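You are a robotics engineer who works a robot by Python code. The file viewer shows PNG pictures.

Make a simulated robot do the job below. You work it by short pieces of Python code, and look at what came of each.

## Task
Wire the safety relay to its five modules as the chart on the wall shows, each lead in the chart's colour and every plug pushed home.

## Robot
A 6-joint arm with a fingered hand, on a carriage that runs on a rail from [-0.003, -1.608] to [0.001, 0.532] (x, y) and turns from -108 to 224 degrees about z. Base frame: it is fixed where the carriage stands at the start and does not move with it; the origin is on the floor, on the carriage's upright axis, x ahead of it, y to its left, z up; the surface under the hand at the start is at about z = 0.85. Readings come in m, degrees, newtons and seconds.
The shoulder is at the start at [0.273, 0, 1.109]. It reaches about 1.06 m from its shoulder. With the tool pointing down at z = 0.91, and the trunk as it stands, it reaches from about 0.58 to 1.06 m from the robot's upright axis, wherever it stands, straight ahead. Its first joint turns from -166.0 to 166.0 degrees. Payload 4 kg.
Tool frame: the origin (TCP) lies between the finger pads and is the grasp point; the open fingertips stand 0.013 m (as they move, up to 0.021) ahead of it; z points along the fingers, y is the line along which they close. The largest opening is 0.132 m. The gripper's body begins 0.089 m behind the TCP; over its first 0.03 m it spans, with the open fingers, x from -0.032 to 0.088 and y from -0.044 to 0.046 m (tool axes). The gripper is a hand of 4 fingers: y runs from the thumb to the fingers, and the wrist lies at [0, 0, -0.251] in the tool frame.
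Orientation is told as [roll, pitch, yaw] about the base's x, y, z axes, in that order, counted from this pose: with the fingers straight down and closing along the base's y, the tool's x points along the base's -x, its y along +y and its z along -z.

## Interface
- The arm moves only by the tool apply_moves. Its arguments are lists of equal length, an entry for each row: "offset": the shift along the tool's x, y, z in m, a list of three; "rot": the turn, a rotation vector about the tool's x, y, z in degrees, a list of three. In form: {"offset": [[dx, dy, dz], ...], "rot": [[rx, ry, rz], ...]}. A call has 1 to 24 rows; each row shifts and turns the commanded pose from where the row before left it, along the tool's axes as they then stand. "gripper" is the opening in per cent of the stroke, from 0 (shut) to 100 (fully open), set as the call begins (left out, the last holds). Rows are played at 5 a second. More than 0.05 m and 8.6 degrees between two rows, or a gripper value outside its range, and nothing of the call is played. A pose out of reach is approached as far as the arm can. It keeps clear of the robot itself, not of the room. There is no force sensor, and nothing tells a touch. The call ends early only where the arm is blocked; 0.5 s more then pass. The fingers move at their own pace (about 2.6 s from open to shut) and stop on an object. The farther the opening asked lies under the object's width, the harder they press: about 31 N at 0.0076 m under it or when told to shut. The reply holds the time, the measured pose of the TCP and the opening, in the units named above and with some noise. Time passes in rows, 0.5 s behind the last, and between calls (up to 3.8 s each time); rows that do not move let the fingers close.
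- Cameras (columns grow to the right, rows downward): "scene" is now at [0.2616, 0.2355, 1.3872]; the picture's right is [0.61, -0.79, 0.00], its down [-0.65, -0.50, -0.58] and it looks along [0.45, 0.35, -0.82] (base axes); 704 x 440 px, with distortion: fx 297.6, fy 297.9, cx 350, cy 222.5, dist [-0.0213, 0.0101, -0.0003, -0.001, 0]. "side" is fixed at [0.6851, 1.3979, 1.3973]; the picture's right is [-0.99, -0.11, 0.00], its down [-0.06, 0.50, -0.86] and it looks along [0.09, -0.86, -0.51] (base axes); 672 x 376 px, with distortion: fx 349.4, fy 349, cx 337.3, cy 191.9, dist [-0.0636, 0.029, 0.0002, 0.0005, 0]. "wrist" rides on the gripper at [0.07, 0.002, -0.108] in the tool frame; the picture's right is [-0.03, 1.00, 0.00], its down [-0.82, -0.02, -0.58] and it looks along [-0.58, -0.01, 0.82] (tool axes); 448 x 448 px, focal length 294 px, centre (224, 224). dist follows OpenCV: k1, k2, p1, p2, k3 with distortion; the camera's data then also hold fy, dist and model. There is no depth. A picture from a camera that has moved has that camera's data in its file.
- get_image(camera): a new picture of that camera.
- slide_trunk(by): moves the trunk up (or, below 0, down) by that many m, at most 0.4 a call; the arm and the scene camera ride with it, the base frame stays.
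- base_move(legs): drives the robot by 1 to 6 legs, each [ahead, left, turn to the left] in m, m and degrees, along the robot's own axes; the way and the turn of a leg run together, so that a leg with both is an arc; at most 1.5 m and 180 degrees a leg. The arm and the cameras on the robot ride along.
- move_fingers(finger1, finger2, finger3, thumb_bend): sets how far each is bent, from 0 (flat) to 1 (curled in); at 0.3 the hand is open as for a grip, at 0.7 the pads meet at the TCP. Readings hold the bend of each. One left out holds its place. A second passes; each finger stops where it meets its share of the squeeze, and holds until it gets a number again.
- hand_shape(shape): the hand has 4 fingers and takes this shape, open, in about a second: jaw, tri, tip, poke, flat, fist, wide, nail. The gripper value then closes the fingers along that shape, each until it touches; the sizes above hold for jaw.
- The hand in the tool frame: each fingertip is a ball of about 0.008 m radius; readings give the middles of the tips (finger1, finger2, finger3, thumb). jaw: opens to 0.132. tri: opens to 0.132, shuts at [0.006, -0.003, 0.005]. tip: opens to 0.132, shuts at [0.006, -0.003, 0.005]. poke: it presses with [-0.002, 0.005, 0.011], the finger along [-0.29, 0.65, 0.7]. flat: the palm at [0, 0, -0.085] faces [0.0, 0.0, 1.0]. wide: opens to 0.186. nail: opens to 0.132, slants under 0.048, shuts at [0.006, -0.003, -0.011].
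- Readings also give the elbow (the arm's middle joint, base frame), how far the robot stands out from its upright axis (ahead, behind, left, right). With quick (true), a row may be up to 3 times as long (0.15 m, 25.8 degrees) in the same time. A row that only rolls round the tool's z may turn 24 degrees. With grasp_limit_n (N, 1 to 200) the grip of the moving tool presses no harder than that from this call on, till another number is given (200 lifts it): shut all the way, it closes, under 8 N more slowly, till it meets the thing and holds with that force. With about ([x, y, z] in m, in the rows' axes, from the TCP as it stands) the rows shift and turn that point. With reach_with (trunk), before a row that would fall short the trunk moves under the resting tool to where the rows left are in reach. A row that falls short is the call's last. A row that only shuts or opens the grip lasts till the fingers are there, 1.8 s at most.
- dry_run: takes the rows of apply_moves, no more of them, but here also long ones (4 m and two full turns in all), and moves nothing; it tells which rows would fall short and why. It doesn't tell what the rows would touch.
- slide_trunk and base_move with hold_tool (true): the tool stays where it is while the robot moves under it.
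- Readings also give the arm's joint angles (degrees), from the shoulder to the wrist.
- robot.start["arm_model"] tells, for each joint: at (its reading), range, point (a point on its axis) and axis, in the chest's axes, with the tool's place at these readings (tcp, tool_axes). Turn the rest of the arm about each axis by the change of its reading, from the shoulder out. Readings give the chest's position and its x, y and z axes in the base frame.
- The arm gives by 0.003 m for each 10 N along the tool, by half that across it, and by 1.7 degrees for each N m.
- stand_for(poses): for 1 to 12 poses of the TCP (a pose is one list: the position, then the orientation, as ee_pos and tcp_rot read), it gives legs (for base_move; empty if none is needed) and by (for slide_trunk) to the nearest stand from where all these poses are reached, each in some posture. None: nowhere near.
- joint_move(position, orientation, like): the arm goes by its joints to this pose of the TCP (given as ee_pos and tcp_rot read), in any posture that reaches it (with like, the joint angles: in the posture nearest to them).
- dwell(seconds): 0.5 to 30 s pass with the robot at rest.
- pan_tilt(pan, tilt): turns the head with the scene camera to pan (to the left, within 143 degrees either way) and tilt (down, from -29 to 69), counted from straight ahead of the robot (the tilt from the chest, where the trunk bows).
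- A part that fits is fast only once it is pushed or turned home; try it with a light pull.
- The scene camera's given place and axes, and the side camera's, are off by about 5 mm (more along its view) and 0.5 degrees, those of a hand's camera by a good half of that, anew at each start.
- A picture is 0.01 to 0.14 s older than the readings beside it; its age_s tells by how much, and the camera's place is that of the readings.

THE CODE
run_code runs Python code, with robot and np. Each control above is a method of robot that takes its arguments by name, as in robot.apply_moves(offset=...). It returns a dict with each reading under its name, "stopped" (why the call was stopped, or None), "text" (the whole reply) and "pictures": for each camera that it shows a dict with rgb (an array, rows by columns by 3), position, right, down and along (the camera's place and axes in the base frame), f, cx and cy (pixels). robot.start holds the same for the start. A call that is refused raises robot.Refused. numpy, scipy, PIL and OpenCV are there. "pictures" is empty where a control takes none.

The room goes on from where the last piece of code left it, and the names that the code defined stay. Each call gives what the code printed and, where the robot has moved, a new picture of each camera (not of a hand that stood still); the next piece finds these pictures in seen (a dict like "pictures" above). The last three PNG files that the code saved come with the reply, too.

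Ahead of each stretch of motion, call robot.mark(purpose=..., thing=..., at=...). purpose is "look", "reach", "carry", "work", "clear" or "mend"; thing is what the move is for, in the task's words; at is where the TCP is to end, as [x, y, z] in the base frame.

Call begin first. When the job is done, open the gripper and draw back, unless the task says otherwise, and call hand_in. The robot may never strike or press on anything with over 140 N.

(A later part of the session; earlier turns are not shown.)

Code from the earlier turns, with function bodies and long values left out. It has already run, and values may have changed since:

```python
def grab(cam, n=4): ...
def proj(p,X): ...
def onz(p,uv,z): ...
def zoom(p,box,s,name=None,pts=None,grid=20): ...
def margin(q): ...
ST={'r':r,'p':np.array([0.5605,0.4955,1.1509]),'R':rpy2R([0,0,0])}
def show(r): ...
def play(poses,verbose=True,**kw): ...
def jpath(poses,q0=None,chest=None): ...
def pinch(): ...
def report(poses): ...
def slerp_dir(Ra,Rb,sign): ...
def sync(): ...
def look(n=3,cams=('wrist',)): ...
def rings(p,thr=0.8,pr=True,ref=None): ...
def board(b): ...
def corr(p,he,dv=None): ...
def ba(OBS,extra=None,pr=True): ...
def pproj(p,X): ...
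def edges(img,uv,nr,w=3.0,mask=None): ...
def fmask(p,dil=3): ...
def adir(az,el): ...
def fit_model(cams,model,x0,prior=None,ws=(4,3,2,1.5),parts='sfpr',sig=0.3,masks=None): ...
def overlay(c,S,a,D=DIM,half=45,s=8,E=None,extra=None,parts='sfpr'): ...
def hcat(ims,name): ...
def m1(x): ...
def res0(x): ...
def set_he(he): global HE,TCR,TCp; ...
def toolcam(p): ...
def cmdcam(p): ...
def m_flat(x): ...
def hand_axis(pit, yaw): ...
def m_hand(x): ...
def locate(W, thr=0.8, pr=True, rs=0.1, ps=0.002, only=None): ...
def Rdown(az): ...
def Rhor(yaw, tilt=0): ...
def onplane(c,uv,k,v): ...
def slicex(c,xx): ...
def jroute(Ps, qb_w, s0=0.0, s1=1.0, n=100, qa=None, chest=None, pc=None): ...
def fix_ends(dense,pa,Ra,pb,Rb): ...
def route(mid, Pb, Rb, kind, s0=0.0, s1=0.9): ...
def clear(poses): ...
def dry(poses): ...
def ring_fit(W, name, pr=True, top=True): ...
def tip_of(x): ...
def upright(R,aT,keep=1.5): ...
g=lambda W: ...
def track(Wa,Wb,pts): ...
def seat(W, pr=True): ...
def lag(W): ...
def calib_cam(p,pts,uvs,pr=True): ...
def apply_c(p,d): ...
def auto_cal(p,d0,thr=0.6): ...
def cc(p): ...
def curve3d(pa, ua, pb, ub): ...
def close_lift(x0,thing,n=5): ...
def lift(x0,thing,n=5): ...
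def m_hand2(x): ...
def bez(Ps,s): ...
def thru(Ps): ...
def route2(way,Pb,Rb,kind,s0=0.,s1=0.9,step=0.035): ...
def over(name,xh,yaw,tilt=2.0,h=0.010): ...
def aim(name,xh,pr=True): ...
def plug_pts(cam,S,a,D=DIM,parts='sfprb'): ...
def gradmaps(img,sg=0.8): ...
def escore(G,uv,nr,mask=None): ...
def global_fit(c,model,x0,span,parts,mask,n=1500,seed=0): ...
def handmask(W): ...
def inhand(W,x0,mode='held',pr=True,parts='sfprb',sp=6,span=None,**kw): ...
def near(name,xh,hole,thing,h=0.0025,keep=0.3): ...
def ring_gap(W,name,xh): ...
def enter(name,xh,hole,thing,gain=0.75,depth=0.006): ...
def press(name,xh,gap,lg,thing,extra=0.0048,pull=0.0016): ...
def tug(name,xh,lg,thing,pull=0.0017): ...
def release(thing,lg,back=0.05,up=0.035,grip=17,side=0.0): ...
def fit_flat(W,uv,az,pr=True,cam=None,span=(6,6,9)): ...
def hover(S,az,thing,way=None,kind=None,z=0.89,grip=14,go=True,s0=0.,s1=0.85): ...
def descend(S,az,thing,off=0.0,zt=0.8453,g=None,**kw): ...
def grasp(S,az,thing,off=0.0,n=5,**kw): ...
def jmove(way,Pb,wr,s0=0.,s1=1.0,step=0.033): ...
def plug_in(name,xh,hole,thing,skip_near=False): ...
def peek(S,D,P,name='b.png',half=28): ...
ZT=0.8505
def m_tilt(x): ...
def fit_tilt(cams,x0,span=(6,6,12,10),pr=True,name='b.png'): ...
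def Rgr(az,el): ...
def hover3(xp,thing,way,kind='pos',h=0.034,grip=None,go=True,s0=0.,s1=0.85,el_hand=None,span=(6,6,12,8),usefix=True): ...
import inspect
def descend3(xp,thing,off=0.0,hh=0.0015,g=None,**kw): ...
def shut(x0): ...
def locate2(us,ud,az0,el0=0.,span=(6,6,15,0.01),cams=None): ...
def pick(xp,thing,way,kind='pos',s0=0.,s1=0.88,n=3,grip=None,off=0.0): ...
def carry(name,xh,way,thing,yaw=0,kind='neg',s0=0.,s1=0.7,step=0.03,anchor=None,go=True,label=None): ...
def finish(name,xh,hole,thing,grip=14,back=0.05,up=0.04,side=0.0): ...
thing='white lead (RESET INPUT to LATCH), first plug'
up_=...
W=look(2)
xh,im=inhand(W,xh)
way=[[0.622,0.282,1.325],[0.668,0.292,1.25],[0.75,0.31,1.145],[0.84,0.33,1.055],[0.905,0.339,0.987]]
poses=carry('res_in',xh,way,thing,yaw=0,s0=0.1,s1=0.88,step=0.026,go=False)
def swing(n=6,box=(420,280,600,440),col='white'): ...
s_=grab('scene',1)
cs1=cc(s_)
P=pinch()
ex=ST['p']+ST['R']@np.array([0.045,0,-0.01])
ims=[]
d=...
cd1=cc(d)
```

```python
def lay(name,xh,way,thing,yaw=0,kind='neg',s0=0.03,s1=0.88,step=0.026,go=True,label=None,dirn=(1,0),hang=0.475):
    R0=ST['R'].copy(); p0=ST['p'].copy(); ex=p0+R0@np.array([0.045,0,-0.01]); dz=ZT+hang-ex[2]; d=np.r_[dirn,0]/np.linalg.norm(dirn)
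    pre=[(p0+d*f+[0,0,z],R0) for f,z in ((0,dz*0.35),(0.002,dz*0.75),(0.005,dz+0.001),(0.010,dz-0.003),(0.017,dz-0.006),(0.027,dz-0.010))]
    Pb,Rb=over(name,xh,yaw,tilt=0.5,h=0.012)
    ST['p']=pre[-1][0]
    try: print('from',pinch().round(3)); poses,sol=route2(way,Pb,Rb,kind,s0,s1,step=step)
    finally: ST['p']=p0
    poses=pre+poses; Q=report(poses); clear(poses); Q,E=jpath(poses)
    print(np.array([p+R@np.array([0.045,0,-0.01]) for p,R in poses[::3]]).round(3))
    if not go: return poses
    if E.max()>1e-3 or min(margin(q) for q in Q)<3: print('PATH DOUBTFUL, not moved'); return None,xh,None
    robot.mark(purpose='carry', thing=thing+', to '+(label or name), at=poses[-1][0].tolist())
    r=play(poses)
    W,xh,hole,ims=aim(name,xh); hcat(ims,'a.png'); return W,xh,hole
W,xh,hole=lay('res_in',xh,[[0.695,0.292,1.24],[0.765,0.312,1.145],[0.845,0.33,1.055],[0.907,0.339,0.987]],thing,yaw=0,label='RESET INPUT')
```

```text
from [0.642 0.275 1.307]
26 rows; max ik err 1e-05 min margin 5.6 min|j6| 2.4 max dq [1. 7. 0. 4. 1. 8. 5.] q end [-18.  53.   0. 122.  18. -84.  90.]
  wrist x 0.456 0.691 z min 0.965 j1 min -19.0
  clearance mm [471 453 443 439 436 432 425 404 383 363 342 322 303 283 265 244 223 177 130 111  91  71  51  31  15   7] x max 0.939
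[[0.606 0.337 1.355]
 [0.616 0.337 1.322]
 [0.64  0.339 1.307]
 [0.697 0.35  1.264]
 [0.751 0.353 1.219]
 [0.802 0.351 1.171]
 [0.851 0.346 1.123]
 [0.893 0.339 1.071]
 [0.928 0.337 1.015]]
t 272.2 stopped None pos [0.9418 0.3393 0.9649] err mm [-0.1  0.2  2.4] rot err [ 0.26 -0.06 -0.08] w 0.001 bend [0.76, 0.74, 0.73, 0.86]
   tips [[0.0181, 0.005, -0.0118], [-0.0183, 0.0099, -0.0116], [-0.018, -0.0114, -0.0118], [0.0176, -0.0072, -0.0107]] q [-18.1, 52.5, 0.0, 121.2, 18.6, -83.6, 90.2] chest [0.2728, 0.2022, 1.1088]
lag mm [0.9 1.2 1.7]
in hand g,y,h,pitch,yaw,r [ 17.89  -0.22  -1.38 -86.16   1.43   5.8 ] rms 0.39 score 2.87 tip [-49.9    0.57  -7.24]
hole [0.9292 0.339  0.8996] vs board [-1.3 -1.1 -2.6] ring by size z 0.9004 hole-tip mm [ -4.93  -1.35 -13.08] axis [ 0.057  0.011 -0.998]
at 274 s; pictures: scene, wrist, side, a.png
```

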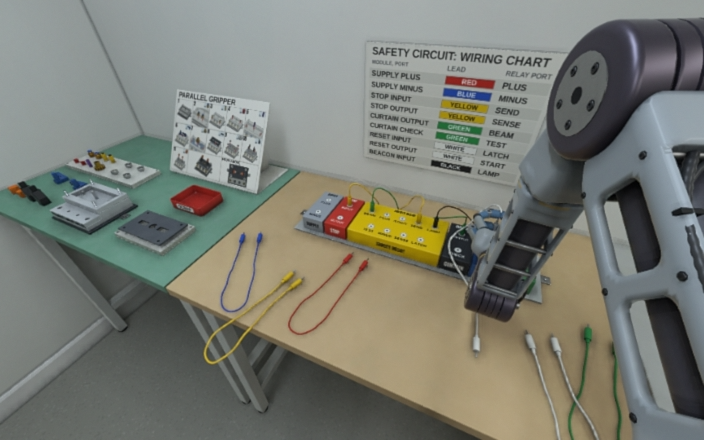

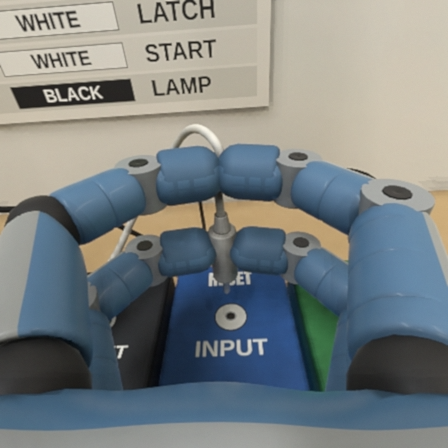

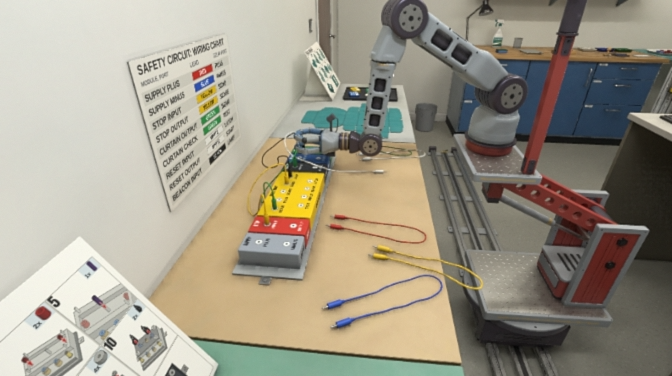

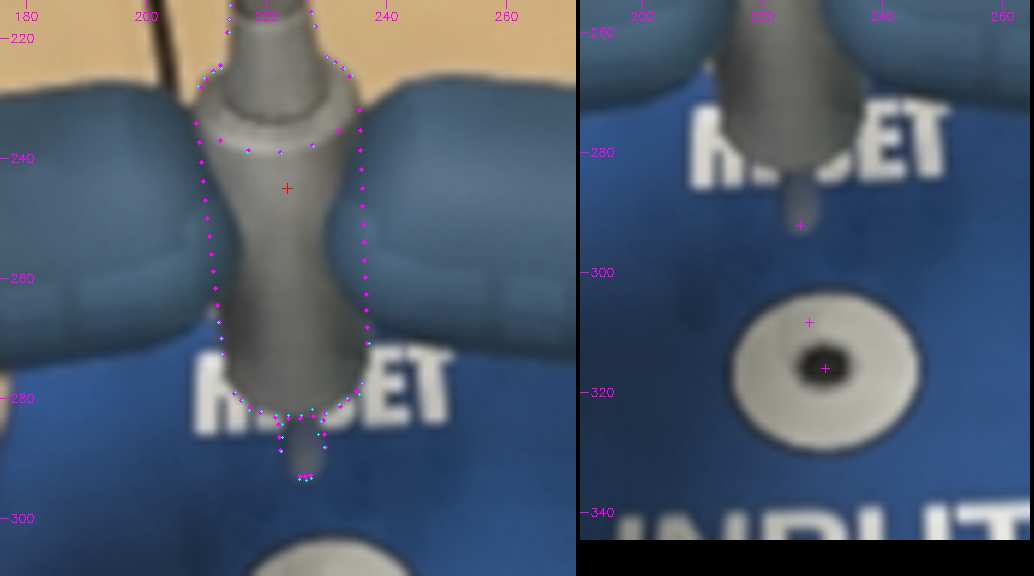

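```python
xh,lg,out=finish('res_in',xh,hole,thing)
if out: W,D,Sx=out
```

```text
t 275.5 stopped None pos [0.9409 0.3396 0.9518] err mm [0.8 1.3 0.5] rot err [-0.1   0.06 -0.21] w 0.001 bend [0.76, 0.74, 0.73, 0.86]
   tips [[0.0181, 0.005, -0.0118], [-0.0183, 0.0099, -0.0116], [-0.018, -0.0114, -0.0118], [0.0176, -0.0072, -0.0107]] q [-18.0, 51.8, 0.0, 121.8, 18.7, -79.8, 89.3] chest [0.2729, 0.2022, 1.1087]
lag mm [1.3 1.  1.3]
in hand g,y,h,pitch,yaw,r [ 17.8   -0.22  -1.38 -86.03   1.59   5.85] rms 0.29 score 2.67 tip [-49.81   0.67  -7.17]
hole [0.9295 0.3395 0.8996] vs board [-1.1 -0.6 -2.6] ring by size z 0.9001 hole-tip mm [ 0.14  0.58 -2.58] axis [-0.003 -0.003 -1.   ]
t 278.4 stopped None pos [0.9419 0.339  0.9431] err mm [1.7 0.2 0.3] rot err [-0.02  0.03 -0.12] w 0.001 bend [0.76, 0.74, 0.73, 0.86]
   tips [[0.0181, 0.005, -0.0118], [-0.0183, 0.0099, -0.0116], [-0.018, -0.0114, -0.0118], [0.0176, -0.0072, -0.0107]] q [-18.0, 53.0, 0.0, 121.4, 18.7, -80.5, 89.6] chest [0.2728, 0.2023, 1.1088]
lag mm [1.2 0.5 0.3]
in hand g,y,h,pitch,yaw,r [ 18.52  -0.21  -1.38 -90.98   1.65   6.15] rms 0.56 score 2.57 tip [-50.48   0.73  -9.94]
gap shoulder-ring mm 3.6 side 0.0 score 37.4
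NOT entered?
at 278 s; pictures: scene, wrist, side, a.png
```

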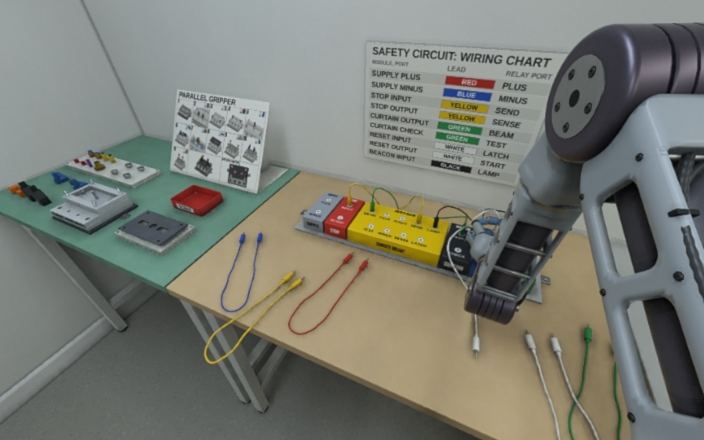

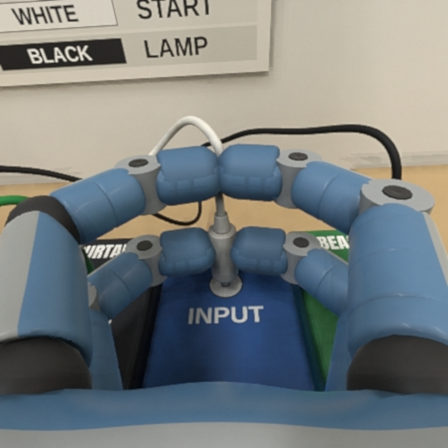

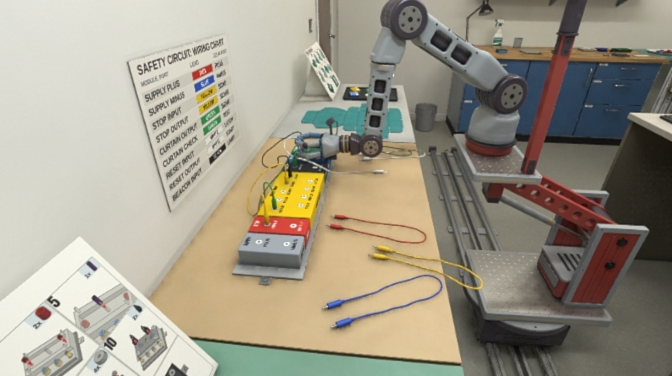

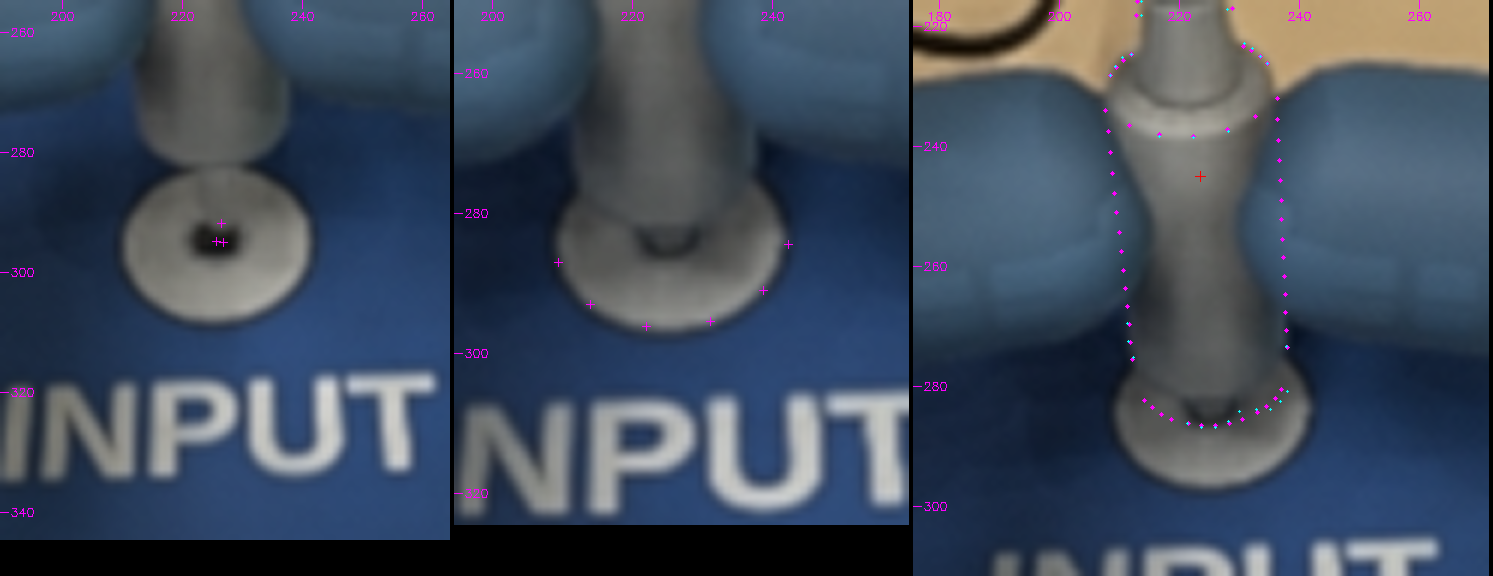

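```python
src=inspect.getsource(ring_gap).replace("x,im=inhand(W,xh,parts='sfrb')","x,im=(inhand(W,xh,parts='srb',span=[1.5,0.8,0,0.01,1.5,0],sp=0.02) if OPT['white'] else inhand(W,xh,parts='sfrb'))")
OPT={'white':True}; exec(src,globals())
xh=np.array([17.8,-0.22,-1.38,-86.03,1.59,5.85])
W=look(3); lg=lag(W); x2,gap,ims=ring_gap(W,'res_in',xh); out_ims=list(ims)
if 0.006<gap<0.010:
    t=thing+' into RESET INPUT'
    W,x2,gap,lg,ims=press('res_in',x2,gap,lg,t); out_ims.append(ims[1])
    if gap<0.001:
        W,x2,gap,lg,ims=tug('res_in',x2,lg,t); out_ims.append(ims[1])
hcat(out_ims,'a.png')
```

```text
lag mm [1.2 0.5 0.3]
in hand g,y,h,pitch,yaw,r [ 17.59  -0.44  -1.38 -86.03   0.51   5.86] rms 0.22 score 2.64 tip [-49.6   -0.15  -7.19]
gap shoulder-ring mm 7.0 side 0.6 score 38.7
t 279.9 stopped None pos [0.9411 0.3376 0.9362] err mm [ 0.9 -1.2  5. ] rot err [ 0.13 -0.02 -0.12] w 0.0 bend [0.76, 0.74, 0.73, 0.86]
   tips [[0.0181, 0.005, -0.0118], [-0.0183, 0.0099, -0.0116], [-0.018, -0.0114, -0.0118], [0.0176, -0.0072, -0.0107]] q [-18.0, 54.2, 0.0, 120.8, 18.6, -81.3, 89.9] chest [0.2724, 0.2019, 1.1103]
lag mm [0.6 0.1 5.7]
in hand g,y,h,pitch,yaw,r [ 17.48  -0.68  -1.38 -86.03   0.32   5.83] rms 0.32 score 2.34 tip [-49.5  -0.5  -7.2]
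gap shoulder-ring mm 0.2 side 0.6 score 34.6
t 280.5 stopped None pos [0.9407 0.3376 0.9363] err mm [ 0.5 -1.2 -2.3] rot err [-0.05  0.25 -0.11] w 0.0 bend [0.76, 0.74, 0.73, 0.86]
   tips [[0.0181, 0.005, -0.0118], [-0.0183, 0.0099, -0.0116], [-0.018, -0.0114, -0.0118], [0.0176, -0.0072, -0.0107]] q [-18.1, 53.8, 0.0, 121.1, 18.7, -80.9, 89.7] chest [0.2727, 0.2021, 1.1076]
lag mm [ 0.4 -0.3 -1.8]
in hand g,y,h,pitch,yaw,r [ 17.55  -0.54  -1.39 -86.03   0.73   5.9 ] rms 0.43 score 2.35 tip [-49.57  -0.14  -7.2 ]
gap shoulder-ring mm -0.4 side 0.0 score 32.1
at 281 s; pictures: scene, wrist, side, a.png
```

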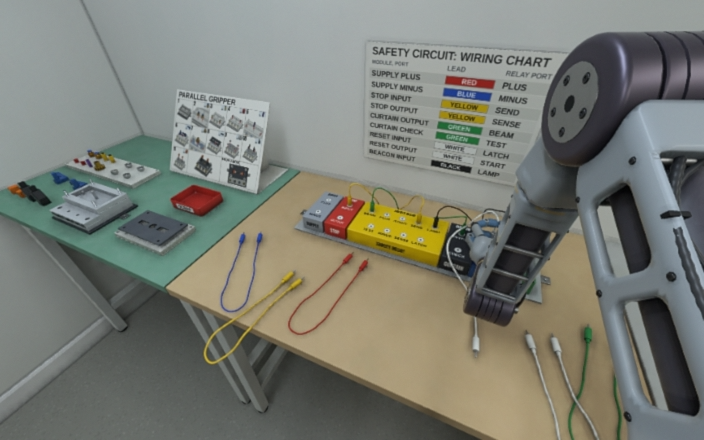

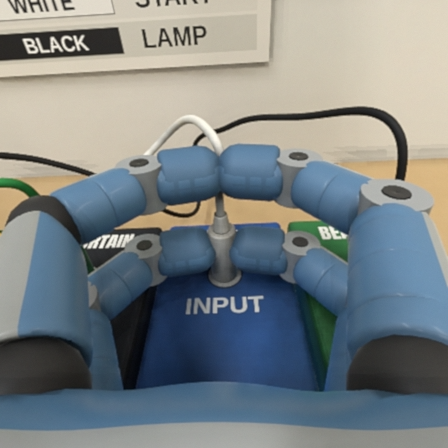

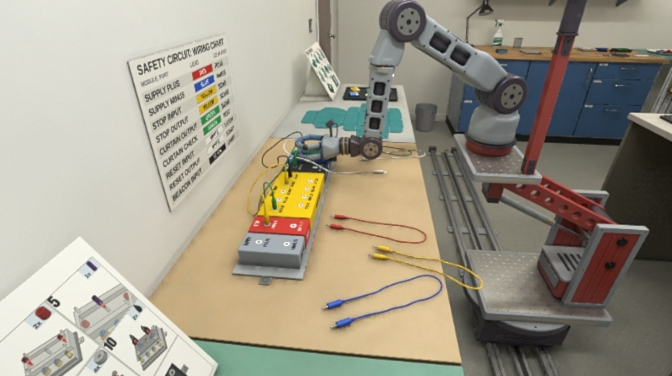

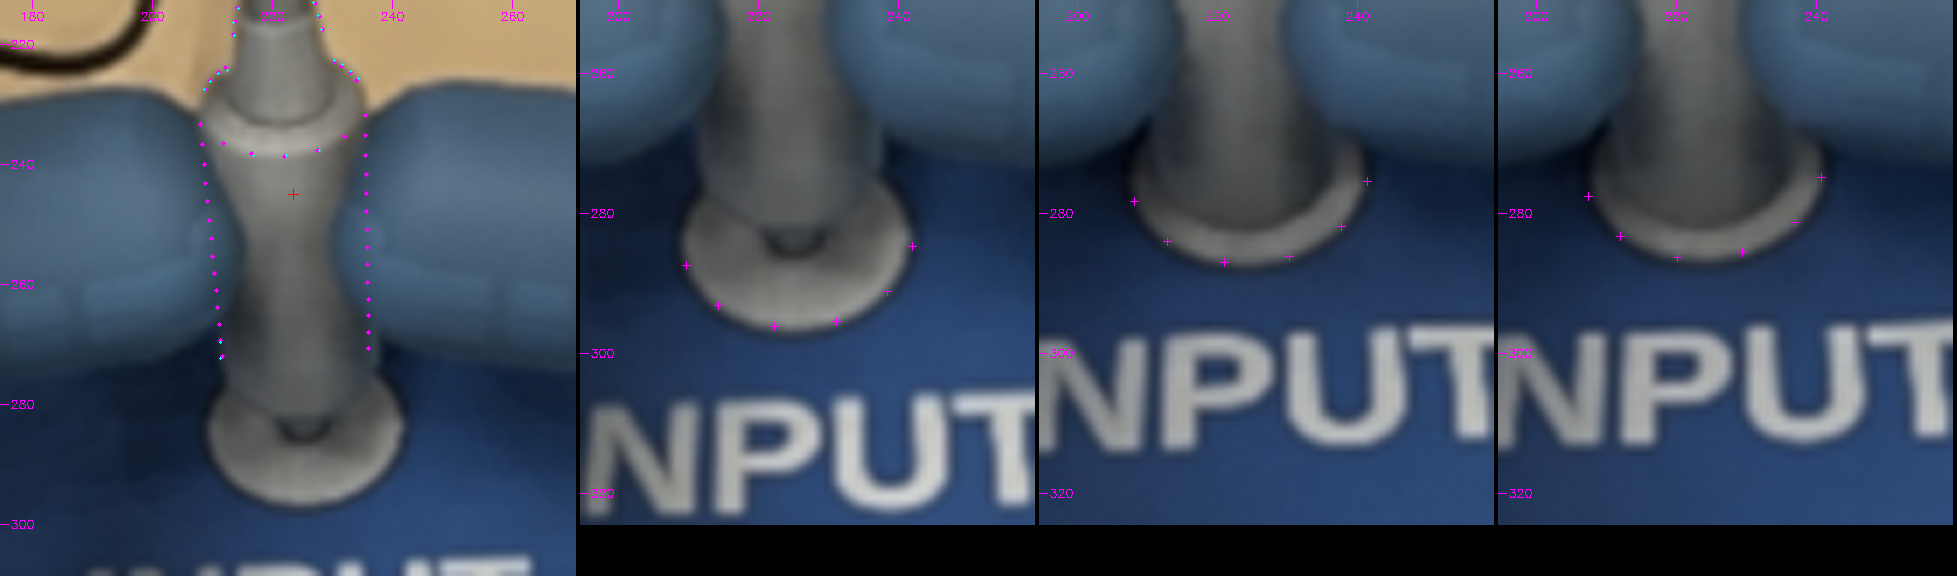

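```python
W,D,Sx=release(thing,lg,back=0.05,up=0.04,grip=14)
cs,cd=cc(Sx),cc(D)
xp=locate2((476.5,351),None,180)
```

```text
t 282.3 stopped None pos [0.8906 0.3403 0.9767] err mm [ 0.4  1.5 -0.1] rot err [-0.08  0.15 -0.11] w 0.019 bend [0.7, 0.7, 0.7, 0.55]
   tips [[0.0179, 0.0172, -0.0106], [-0.0177, 0.0175, -0.0111], [-0.0184, -0.0178, -0.0105], [0.0174, -0.0164, -0.0111]] q [-20.5, 46.9, 0.0, 130.8, 21.0, -83.5, 90.5] chest [0.2727, 0.2021, 1.1077]
plug x,y,az,el [644.59 333.13 183.61  -0.  ] score 3.66
at 282 s; pictures: scene, wrist, side, a.png, b.png
```

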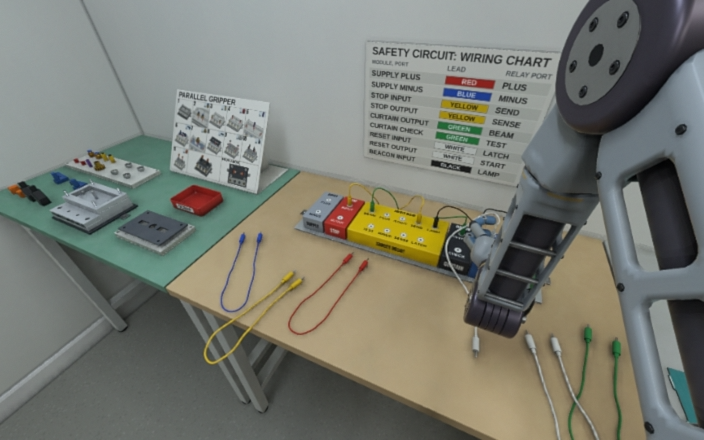

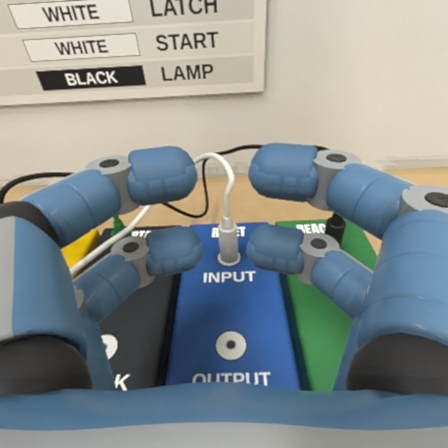

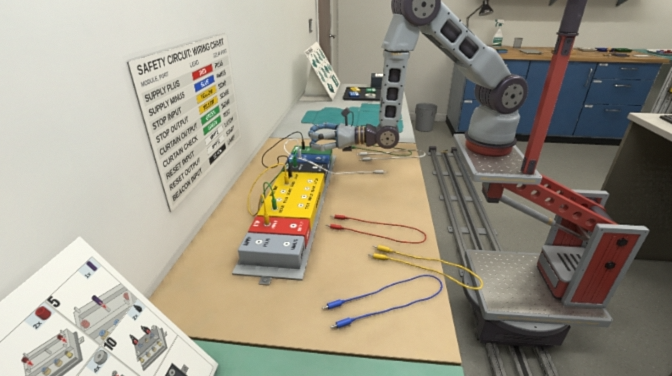

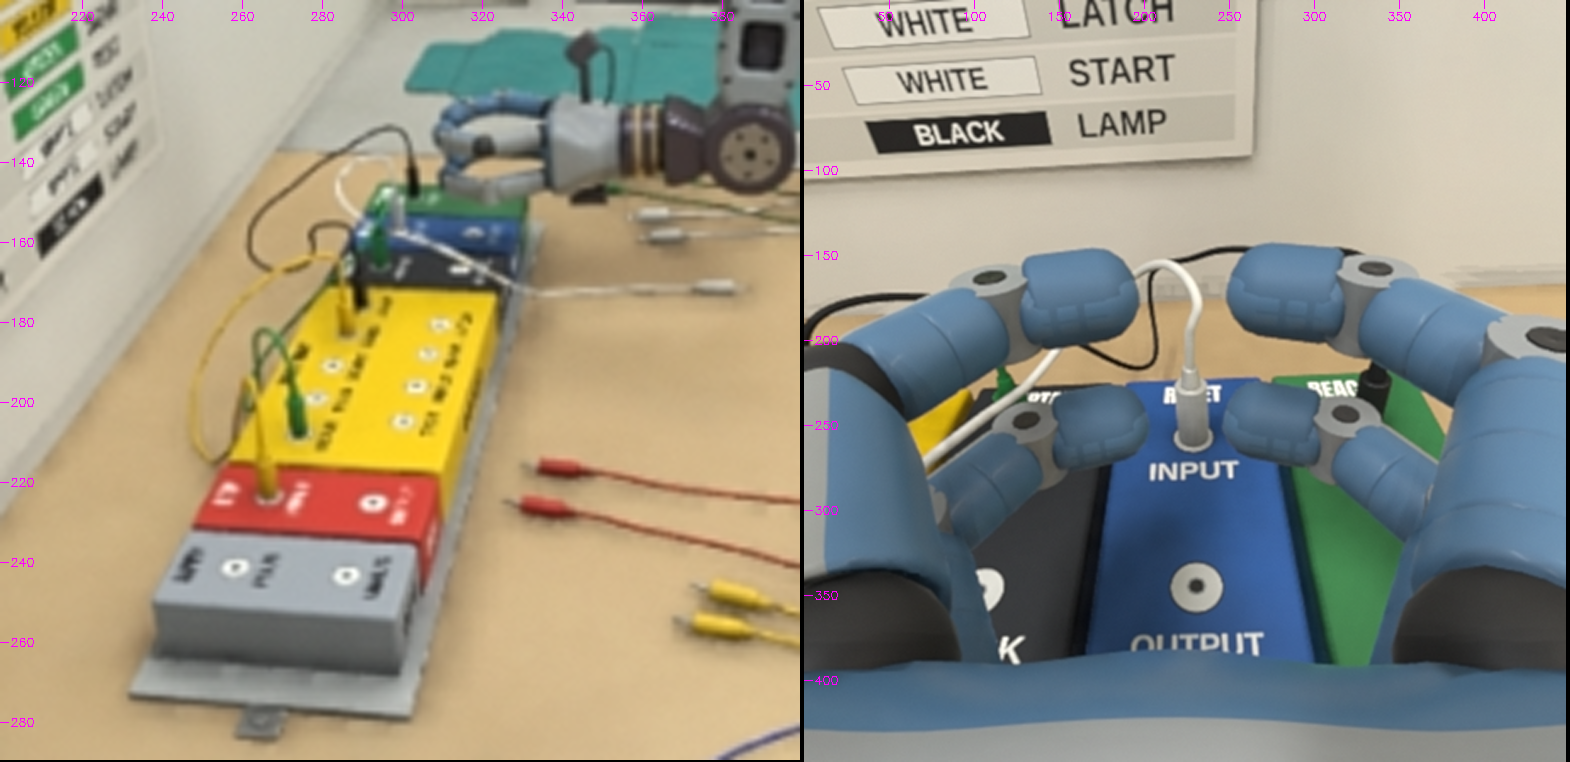

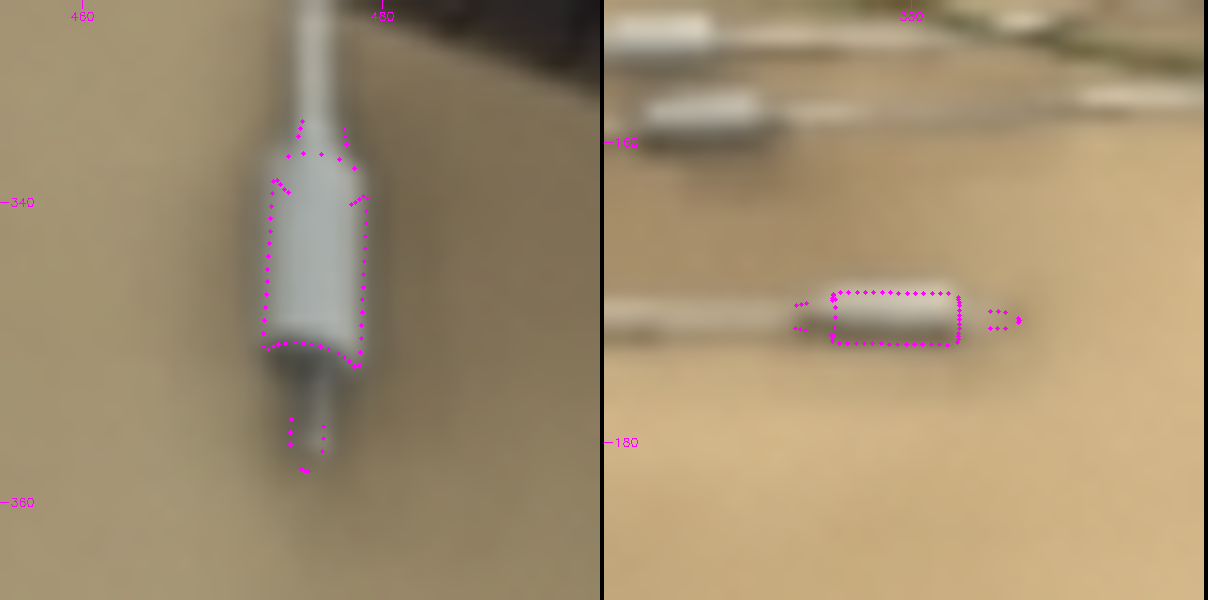

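```python
thing='white lead (RESET INPUT to LATCH), second plug'
W,xh,ok=pick(xp,thing,way=[[0.80,0.338,0.985],[0.705,0.336,0.955]])
```

```text
14 rows; max ik err 1e-05 min margin 6.6 min|j6| 4.4 max dq [ 1.  6.  0.  4.  2. 11.  1.] q end [-18.  29.   0. 127.  -0.  24. 104.]
  wrist x 0.605 0.694 z min 1.012 j1 min -20.0
  clearance mm [ 26  36  63 104 108 109 107 102  96  88  77  65  45  35] x max 0.884
t 285.6 stopped None pos [0.6828 0.3354 0.8837] err mm [-0.2 -0.2  1.7] rot err [-0.12  0.29 -0.01] w 0.019 bend [0.7, 0.7, 0.7, 0.55]
   tips [[0.0179, 0.0172, -0.0106], [-0.0177, 0.0175, -0.0111], [-0.0184, -0.0178, -0.0105], [0.0174, -0.0164, -0.0111]] q [-17.8, 29.0, 0.0, 126.5, 0.2, 24.6, 104.3] chest [0.2725, 0.202, 1.1078]
flat [645.01 332.5  185.46] rms 0.51 score 3.55
t 287.3 stopped None pos [0.6839 0.3355 0.8477] err mm [ 0.6 -0.7  2.4] rot err [ 0.09  0.11 -0.06] w 0.0194 bend [0.7, 0.7, 0.7, 0.55]
   tips [[0.0174, 0.018, -0.0109], [-0.0177, 0.0175, -0.0111], [-0.0184, -0.0178, -0.0105], [0.0174, -0.0164, -0.0111]] q [-17.9, 33.9, 0.0, 126.5, 0.2, 19.7, 102.6] chest [0.2724, 0.202, 1.1078]
lag mm [1.4 0.1 1.2]
in hand g,y,h,pitch,yaw,r [ 22.15   0.27  -1.25 -90.12   0.16   5.85] rms 0.52 score 3.76 tip [-54.14   0.37  -9.33]
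t 288.7 stopped None pos [0.684  0.3354 0.8481] err mm [ 0.7 -0.8  2.8] rot err [ 0.2   0.02 -0.16] w 0.0036 bend [0.75, 0.72, 0.72, 0.61]
   tips [[0.0181, 0.0072, -0.01], [-0.018, 0.0131, -0.0115], [-0.0183, -0.0132, -0.0109], [0.0172, -0.0084, -0.0099]] q [-17.9, 33.8, 0.0, 126.6, 0.2, 19.6, 102.7] chest [0.2724, 0.202, 1.1078]
in hand g,y,h,pitch,yaw,r [ 22.06   0.33  -1.25 -90.32   2.47   5.97] rms 0.44 score 3.43 tip [-54.02   1.88  -9.46]
front gap 26.3 [[0.0181, 0.0072, -0.01], [-0.018, 0.0131, -0.0115], [-0.0183, -0.0132, -0.0109], [0.0172, -0.0084, -0.0099]]
t 289.9 stopped None pos [0.6832 0.3364 0.8692] err mm [-0.1  0.2 -0.1] rot err [ 0.19  0.12 -0.06] w 0.0023 bend [0.75, 0.73, 0.73, 0.61]
   tips [[0.0182, 0.0058, -0.0119], [-0.0179, 0.0121, -0.0106], [-0.0179, -0.012, -0.0102], [0.0182, -0.0081, -0.0107]] q [-17.9, 30.8, 0.0, 126.6, 0.2, 22.7, 102.6] chest [0.2725, 0.202, 1.1078]
in hand g,y,h,pitch,yaw,r [ 22.02   0.4   -1.25 -89.6    2.79   5.96] rms 0.36 score 3.02 tip [-53.99   2.15  -9.  ]
front gap 24.1
held
at 290 s; pictures: scene, wrist, side, b.png, a.png
```

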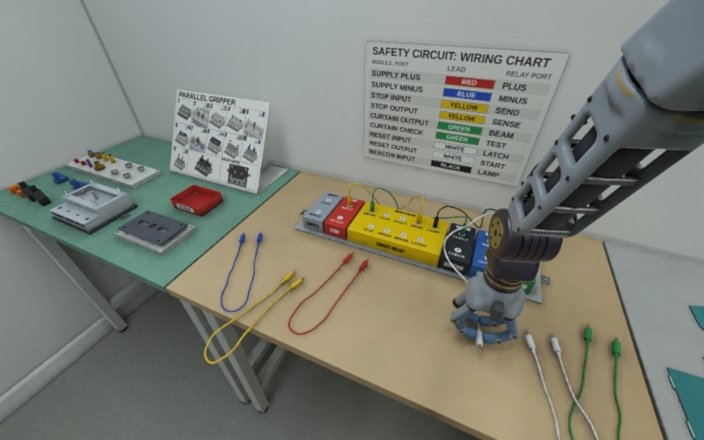

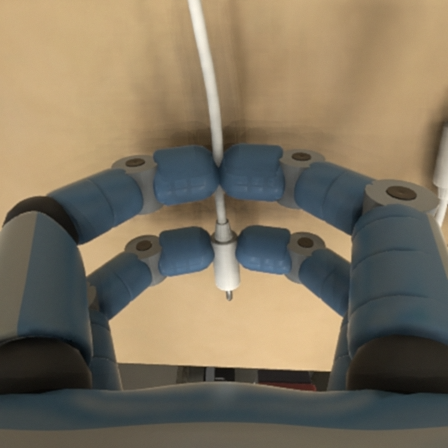

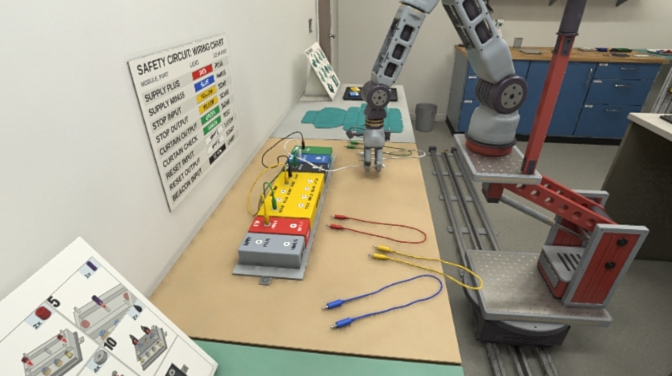

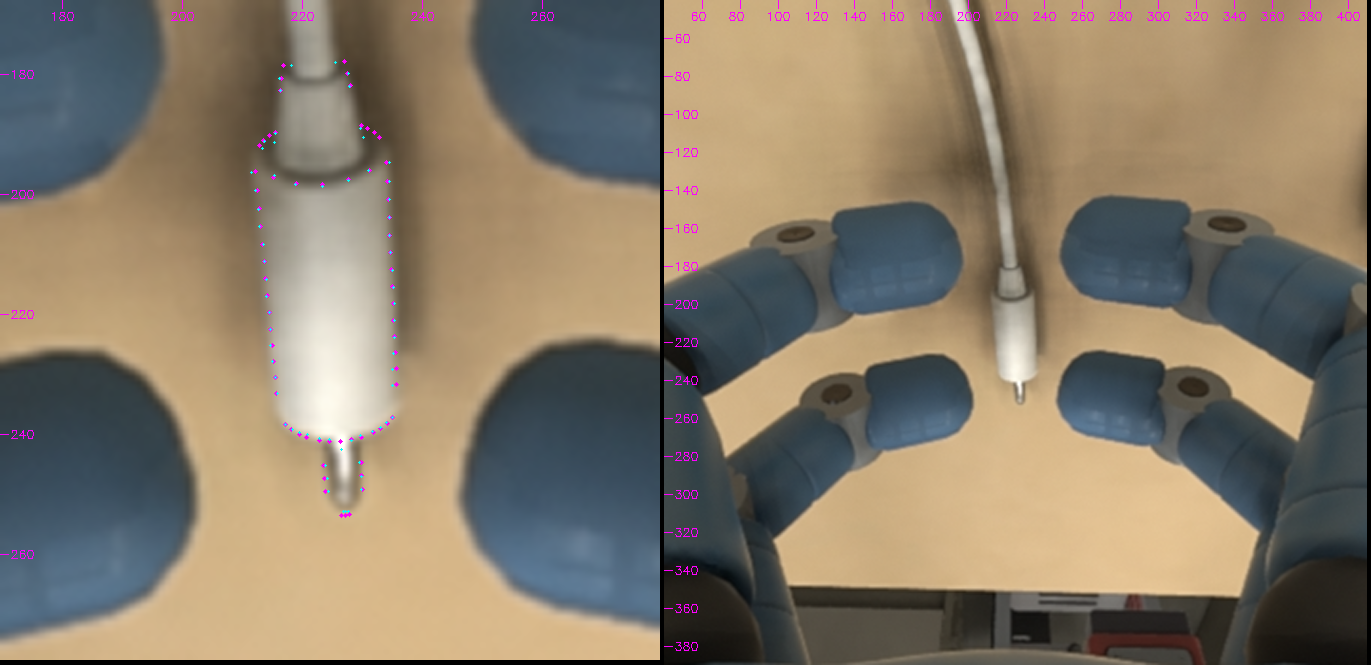

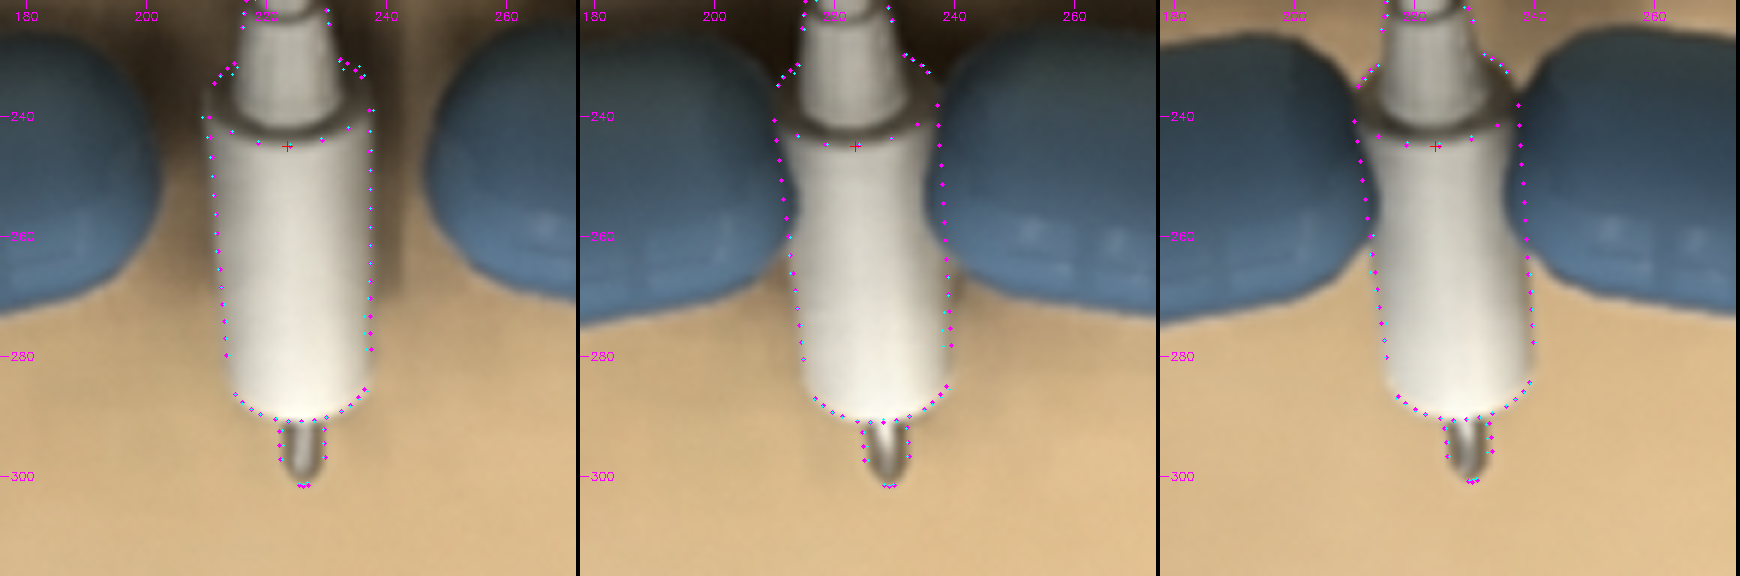

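```python
W,xh,hole=carry('LATCH',xh,[[0.73,0.335,0.975],[0.85,0.34,1.10],[0.97,0.36,1.16],[1.04,0.42,1.125],[1.03,0.485,1.065],[0.96,0.503,1.048],[0.888,0.503,1.015]],thing,yaw=0,s1=0.55,anchor='res_in')
```

```text
31 rows; max ik err 1e-05 min margin 12.7 min|j6| 2.2 max dq [2. 5. 0. 5. 2. 5. 2.] q end [-40.  53.   0. 118.  41. -82.  87.]
  wrist x 0.626 0.803 z min 0.969 j1 min -40.0
  clearance mm [ 32  53  75  94 113 132 150 166 186 166 168 185 200 213 221 228 217 206 190 171 151 133 120 115 110 103  91  70  42  21  11] x max 1.052
span max 0.264
t 297.3 stopped None pos [0.8788 0.5031 0.966 ] err mm [1.6 1.  0.5] rot err [-0.33 -0.07 -0.17] w 0.0 bend [0.76, 0.73, 0.74, 0.85]
   tips [[0.0176, 0.0043, -0.0116], [-0.0179, 0.0117, -0.0103], [-0.0178, -0.0097, -0.0109], [0.0187, -0.0077, -0.011]] q [-40.2, 52.8, 0.0, 117.5, 41.2, -81.8, 86.3] chest [0.2725, 0.202, 1.1078]
lag mm [ 0.8  0.8 -0.1]
in hand g,y,h,pitch,yaw,r [ 20.66   0.36  -1.24 -94.29   2.     5.4 ] rms 0.61 score 3.18 tip [-52.45   1.57 -11.83]
hole [0.8669 0.5025 0.8996] vs board [ 1.  -0.1 -2.6] ring by size z 0.8988 hole-tip mm [  2.26  -0.57 -13.61] axis [-0.09   0.014 -0.996]
at 298 s; pictures: scene, wrist, side, a.png
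```

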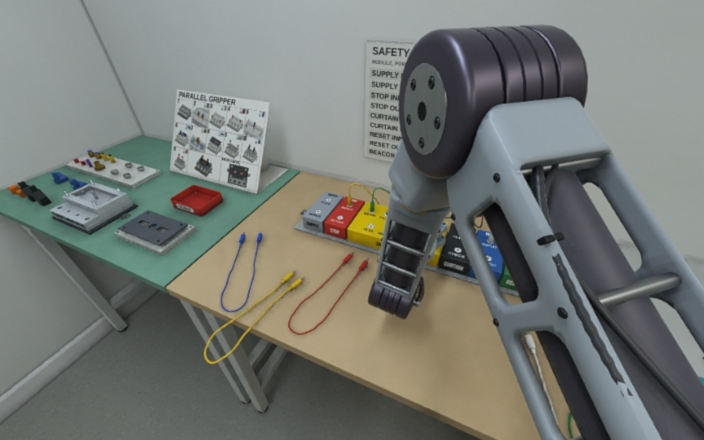

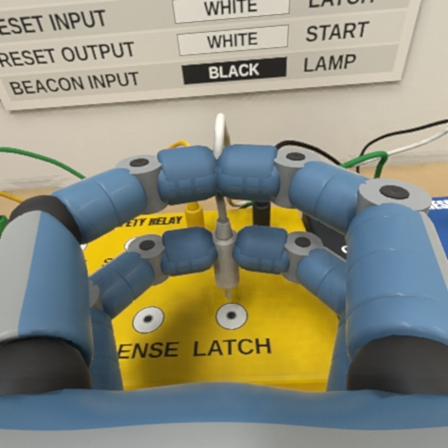

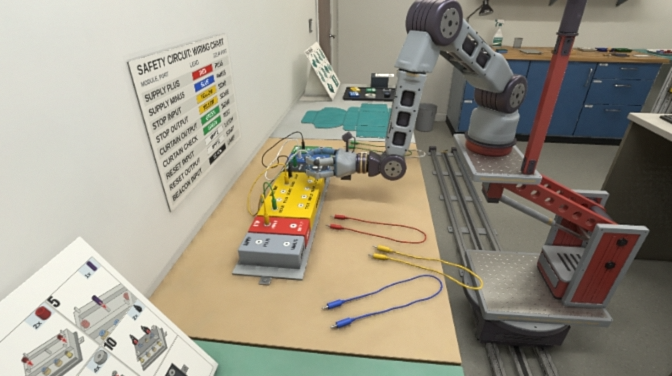

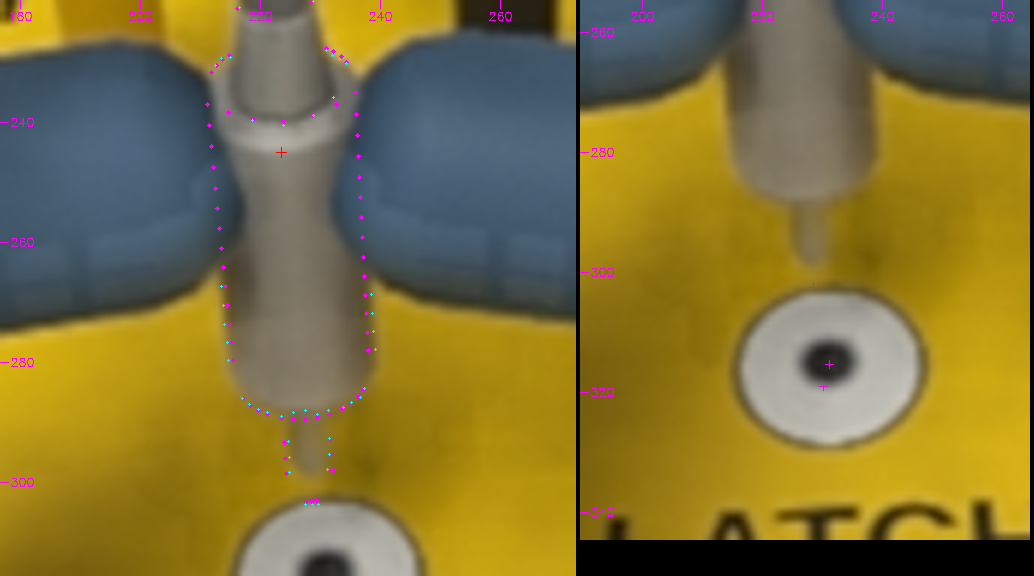

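```python
W=look(4)
x,im=inhand(W,[21.6,0.4,-1.25,-86.5,2.5],span=[0.8,0.6,0,1.5,1.5,0],sp=2)
x_,im2=inhand(W,[21.6,0.4,-1.25,-86.5,2.5],span=[0.8,0.6,0,1.5,1.5,0],sp=2,parts='sfrb')
hcat([im,im2],'a.png')
```

```text
in hand g,y,h,pitch,yaw,r [ 21.45   0.42  -1.25 -88.1    1.8    5.89] rms 0.33 score 3.09 tip [-53.45   1.54  -8.07]
in hand g,y,h,pitch,yaw,r [ 21.42   0.42  -1.25 -87.55   1.74   5.91] rms 0.32 score 3.06 tip [-53.43   1.5   -7.73]
at 298 s; pictures: a.png
```

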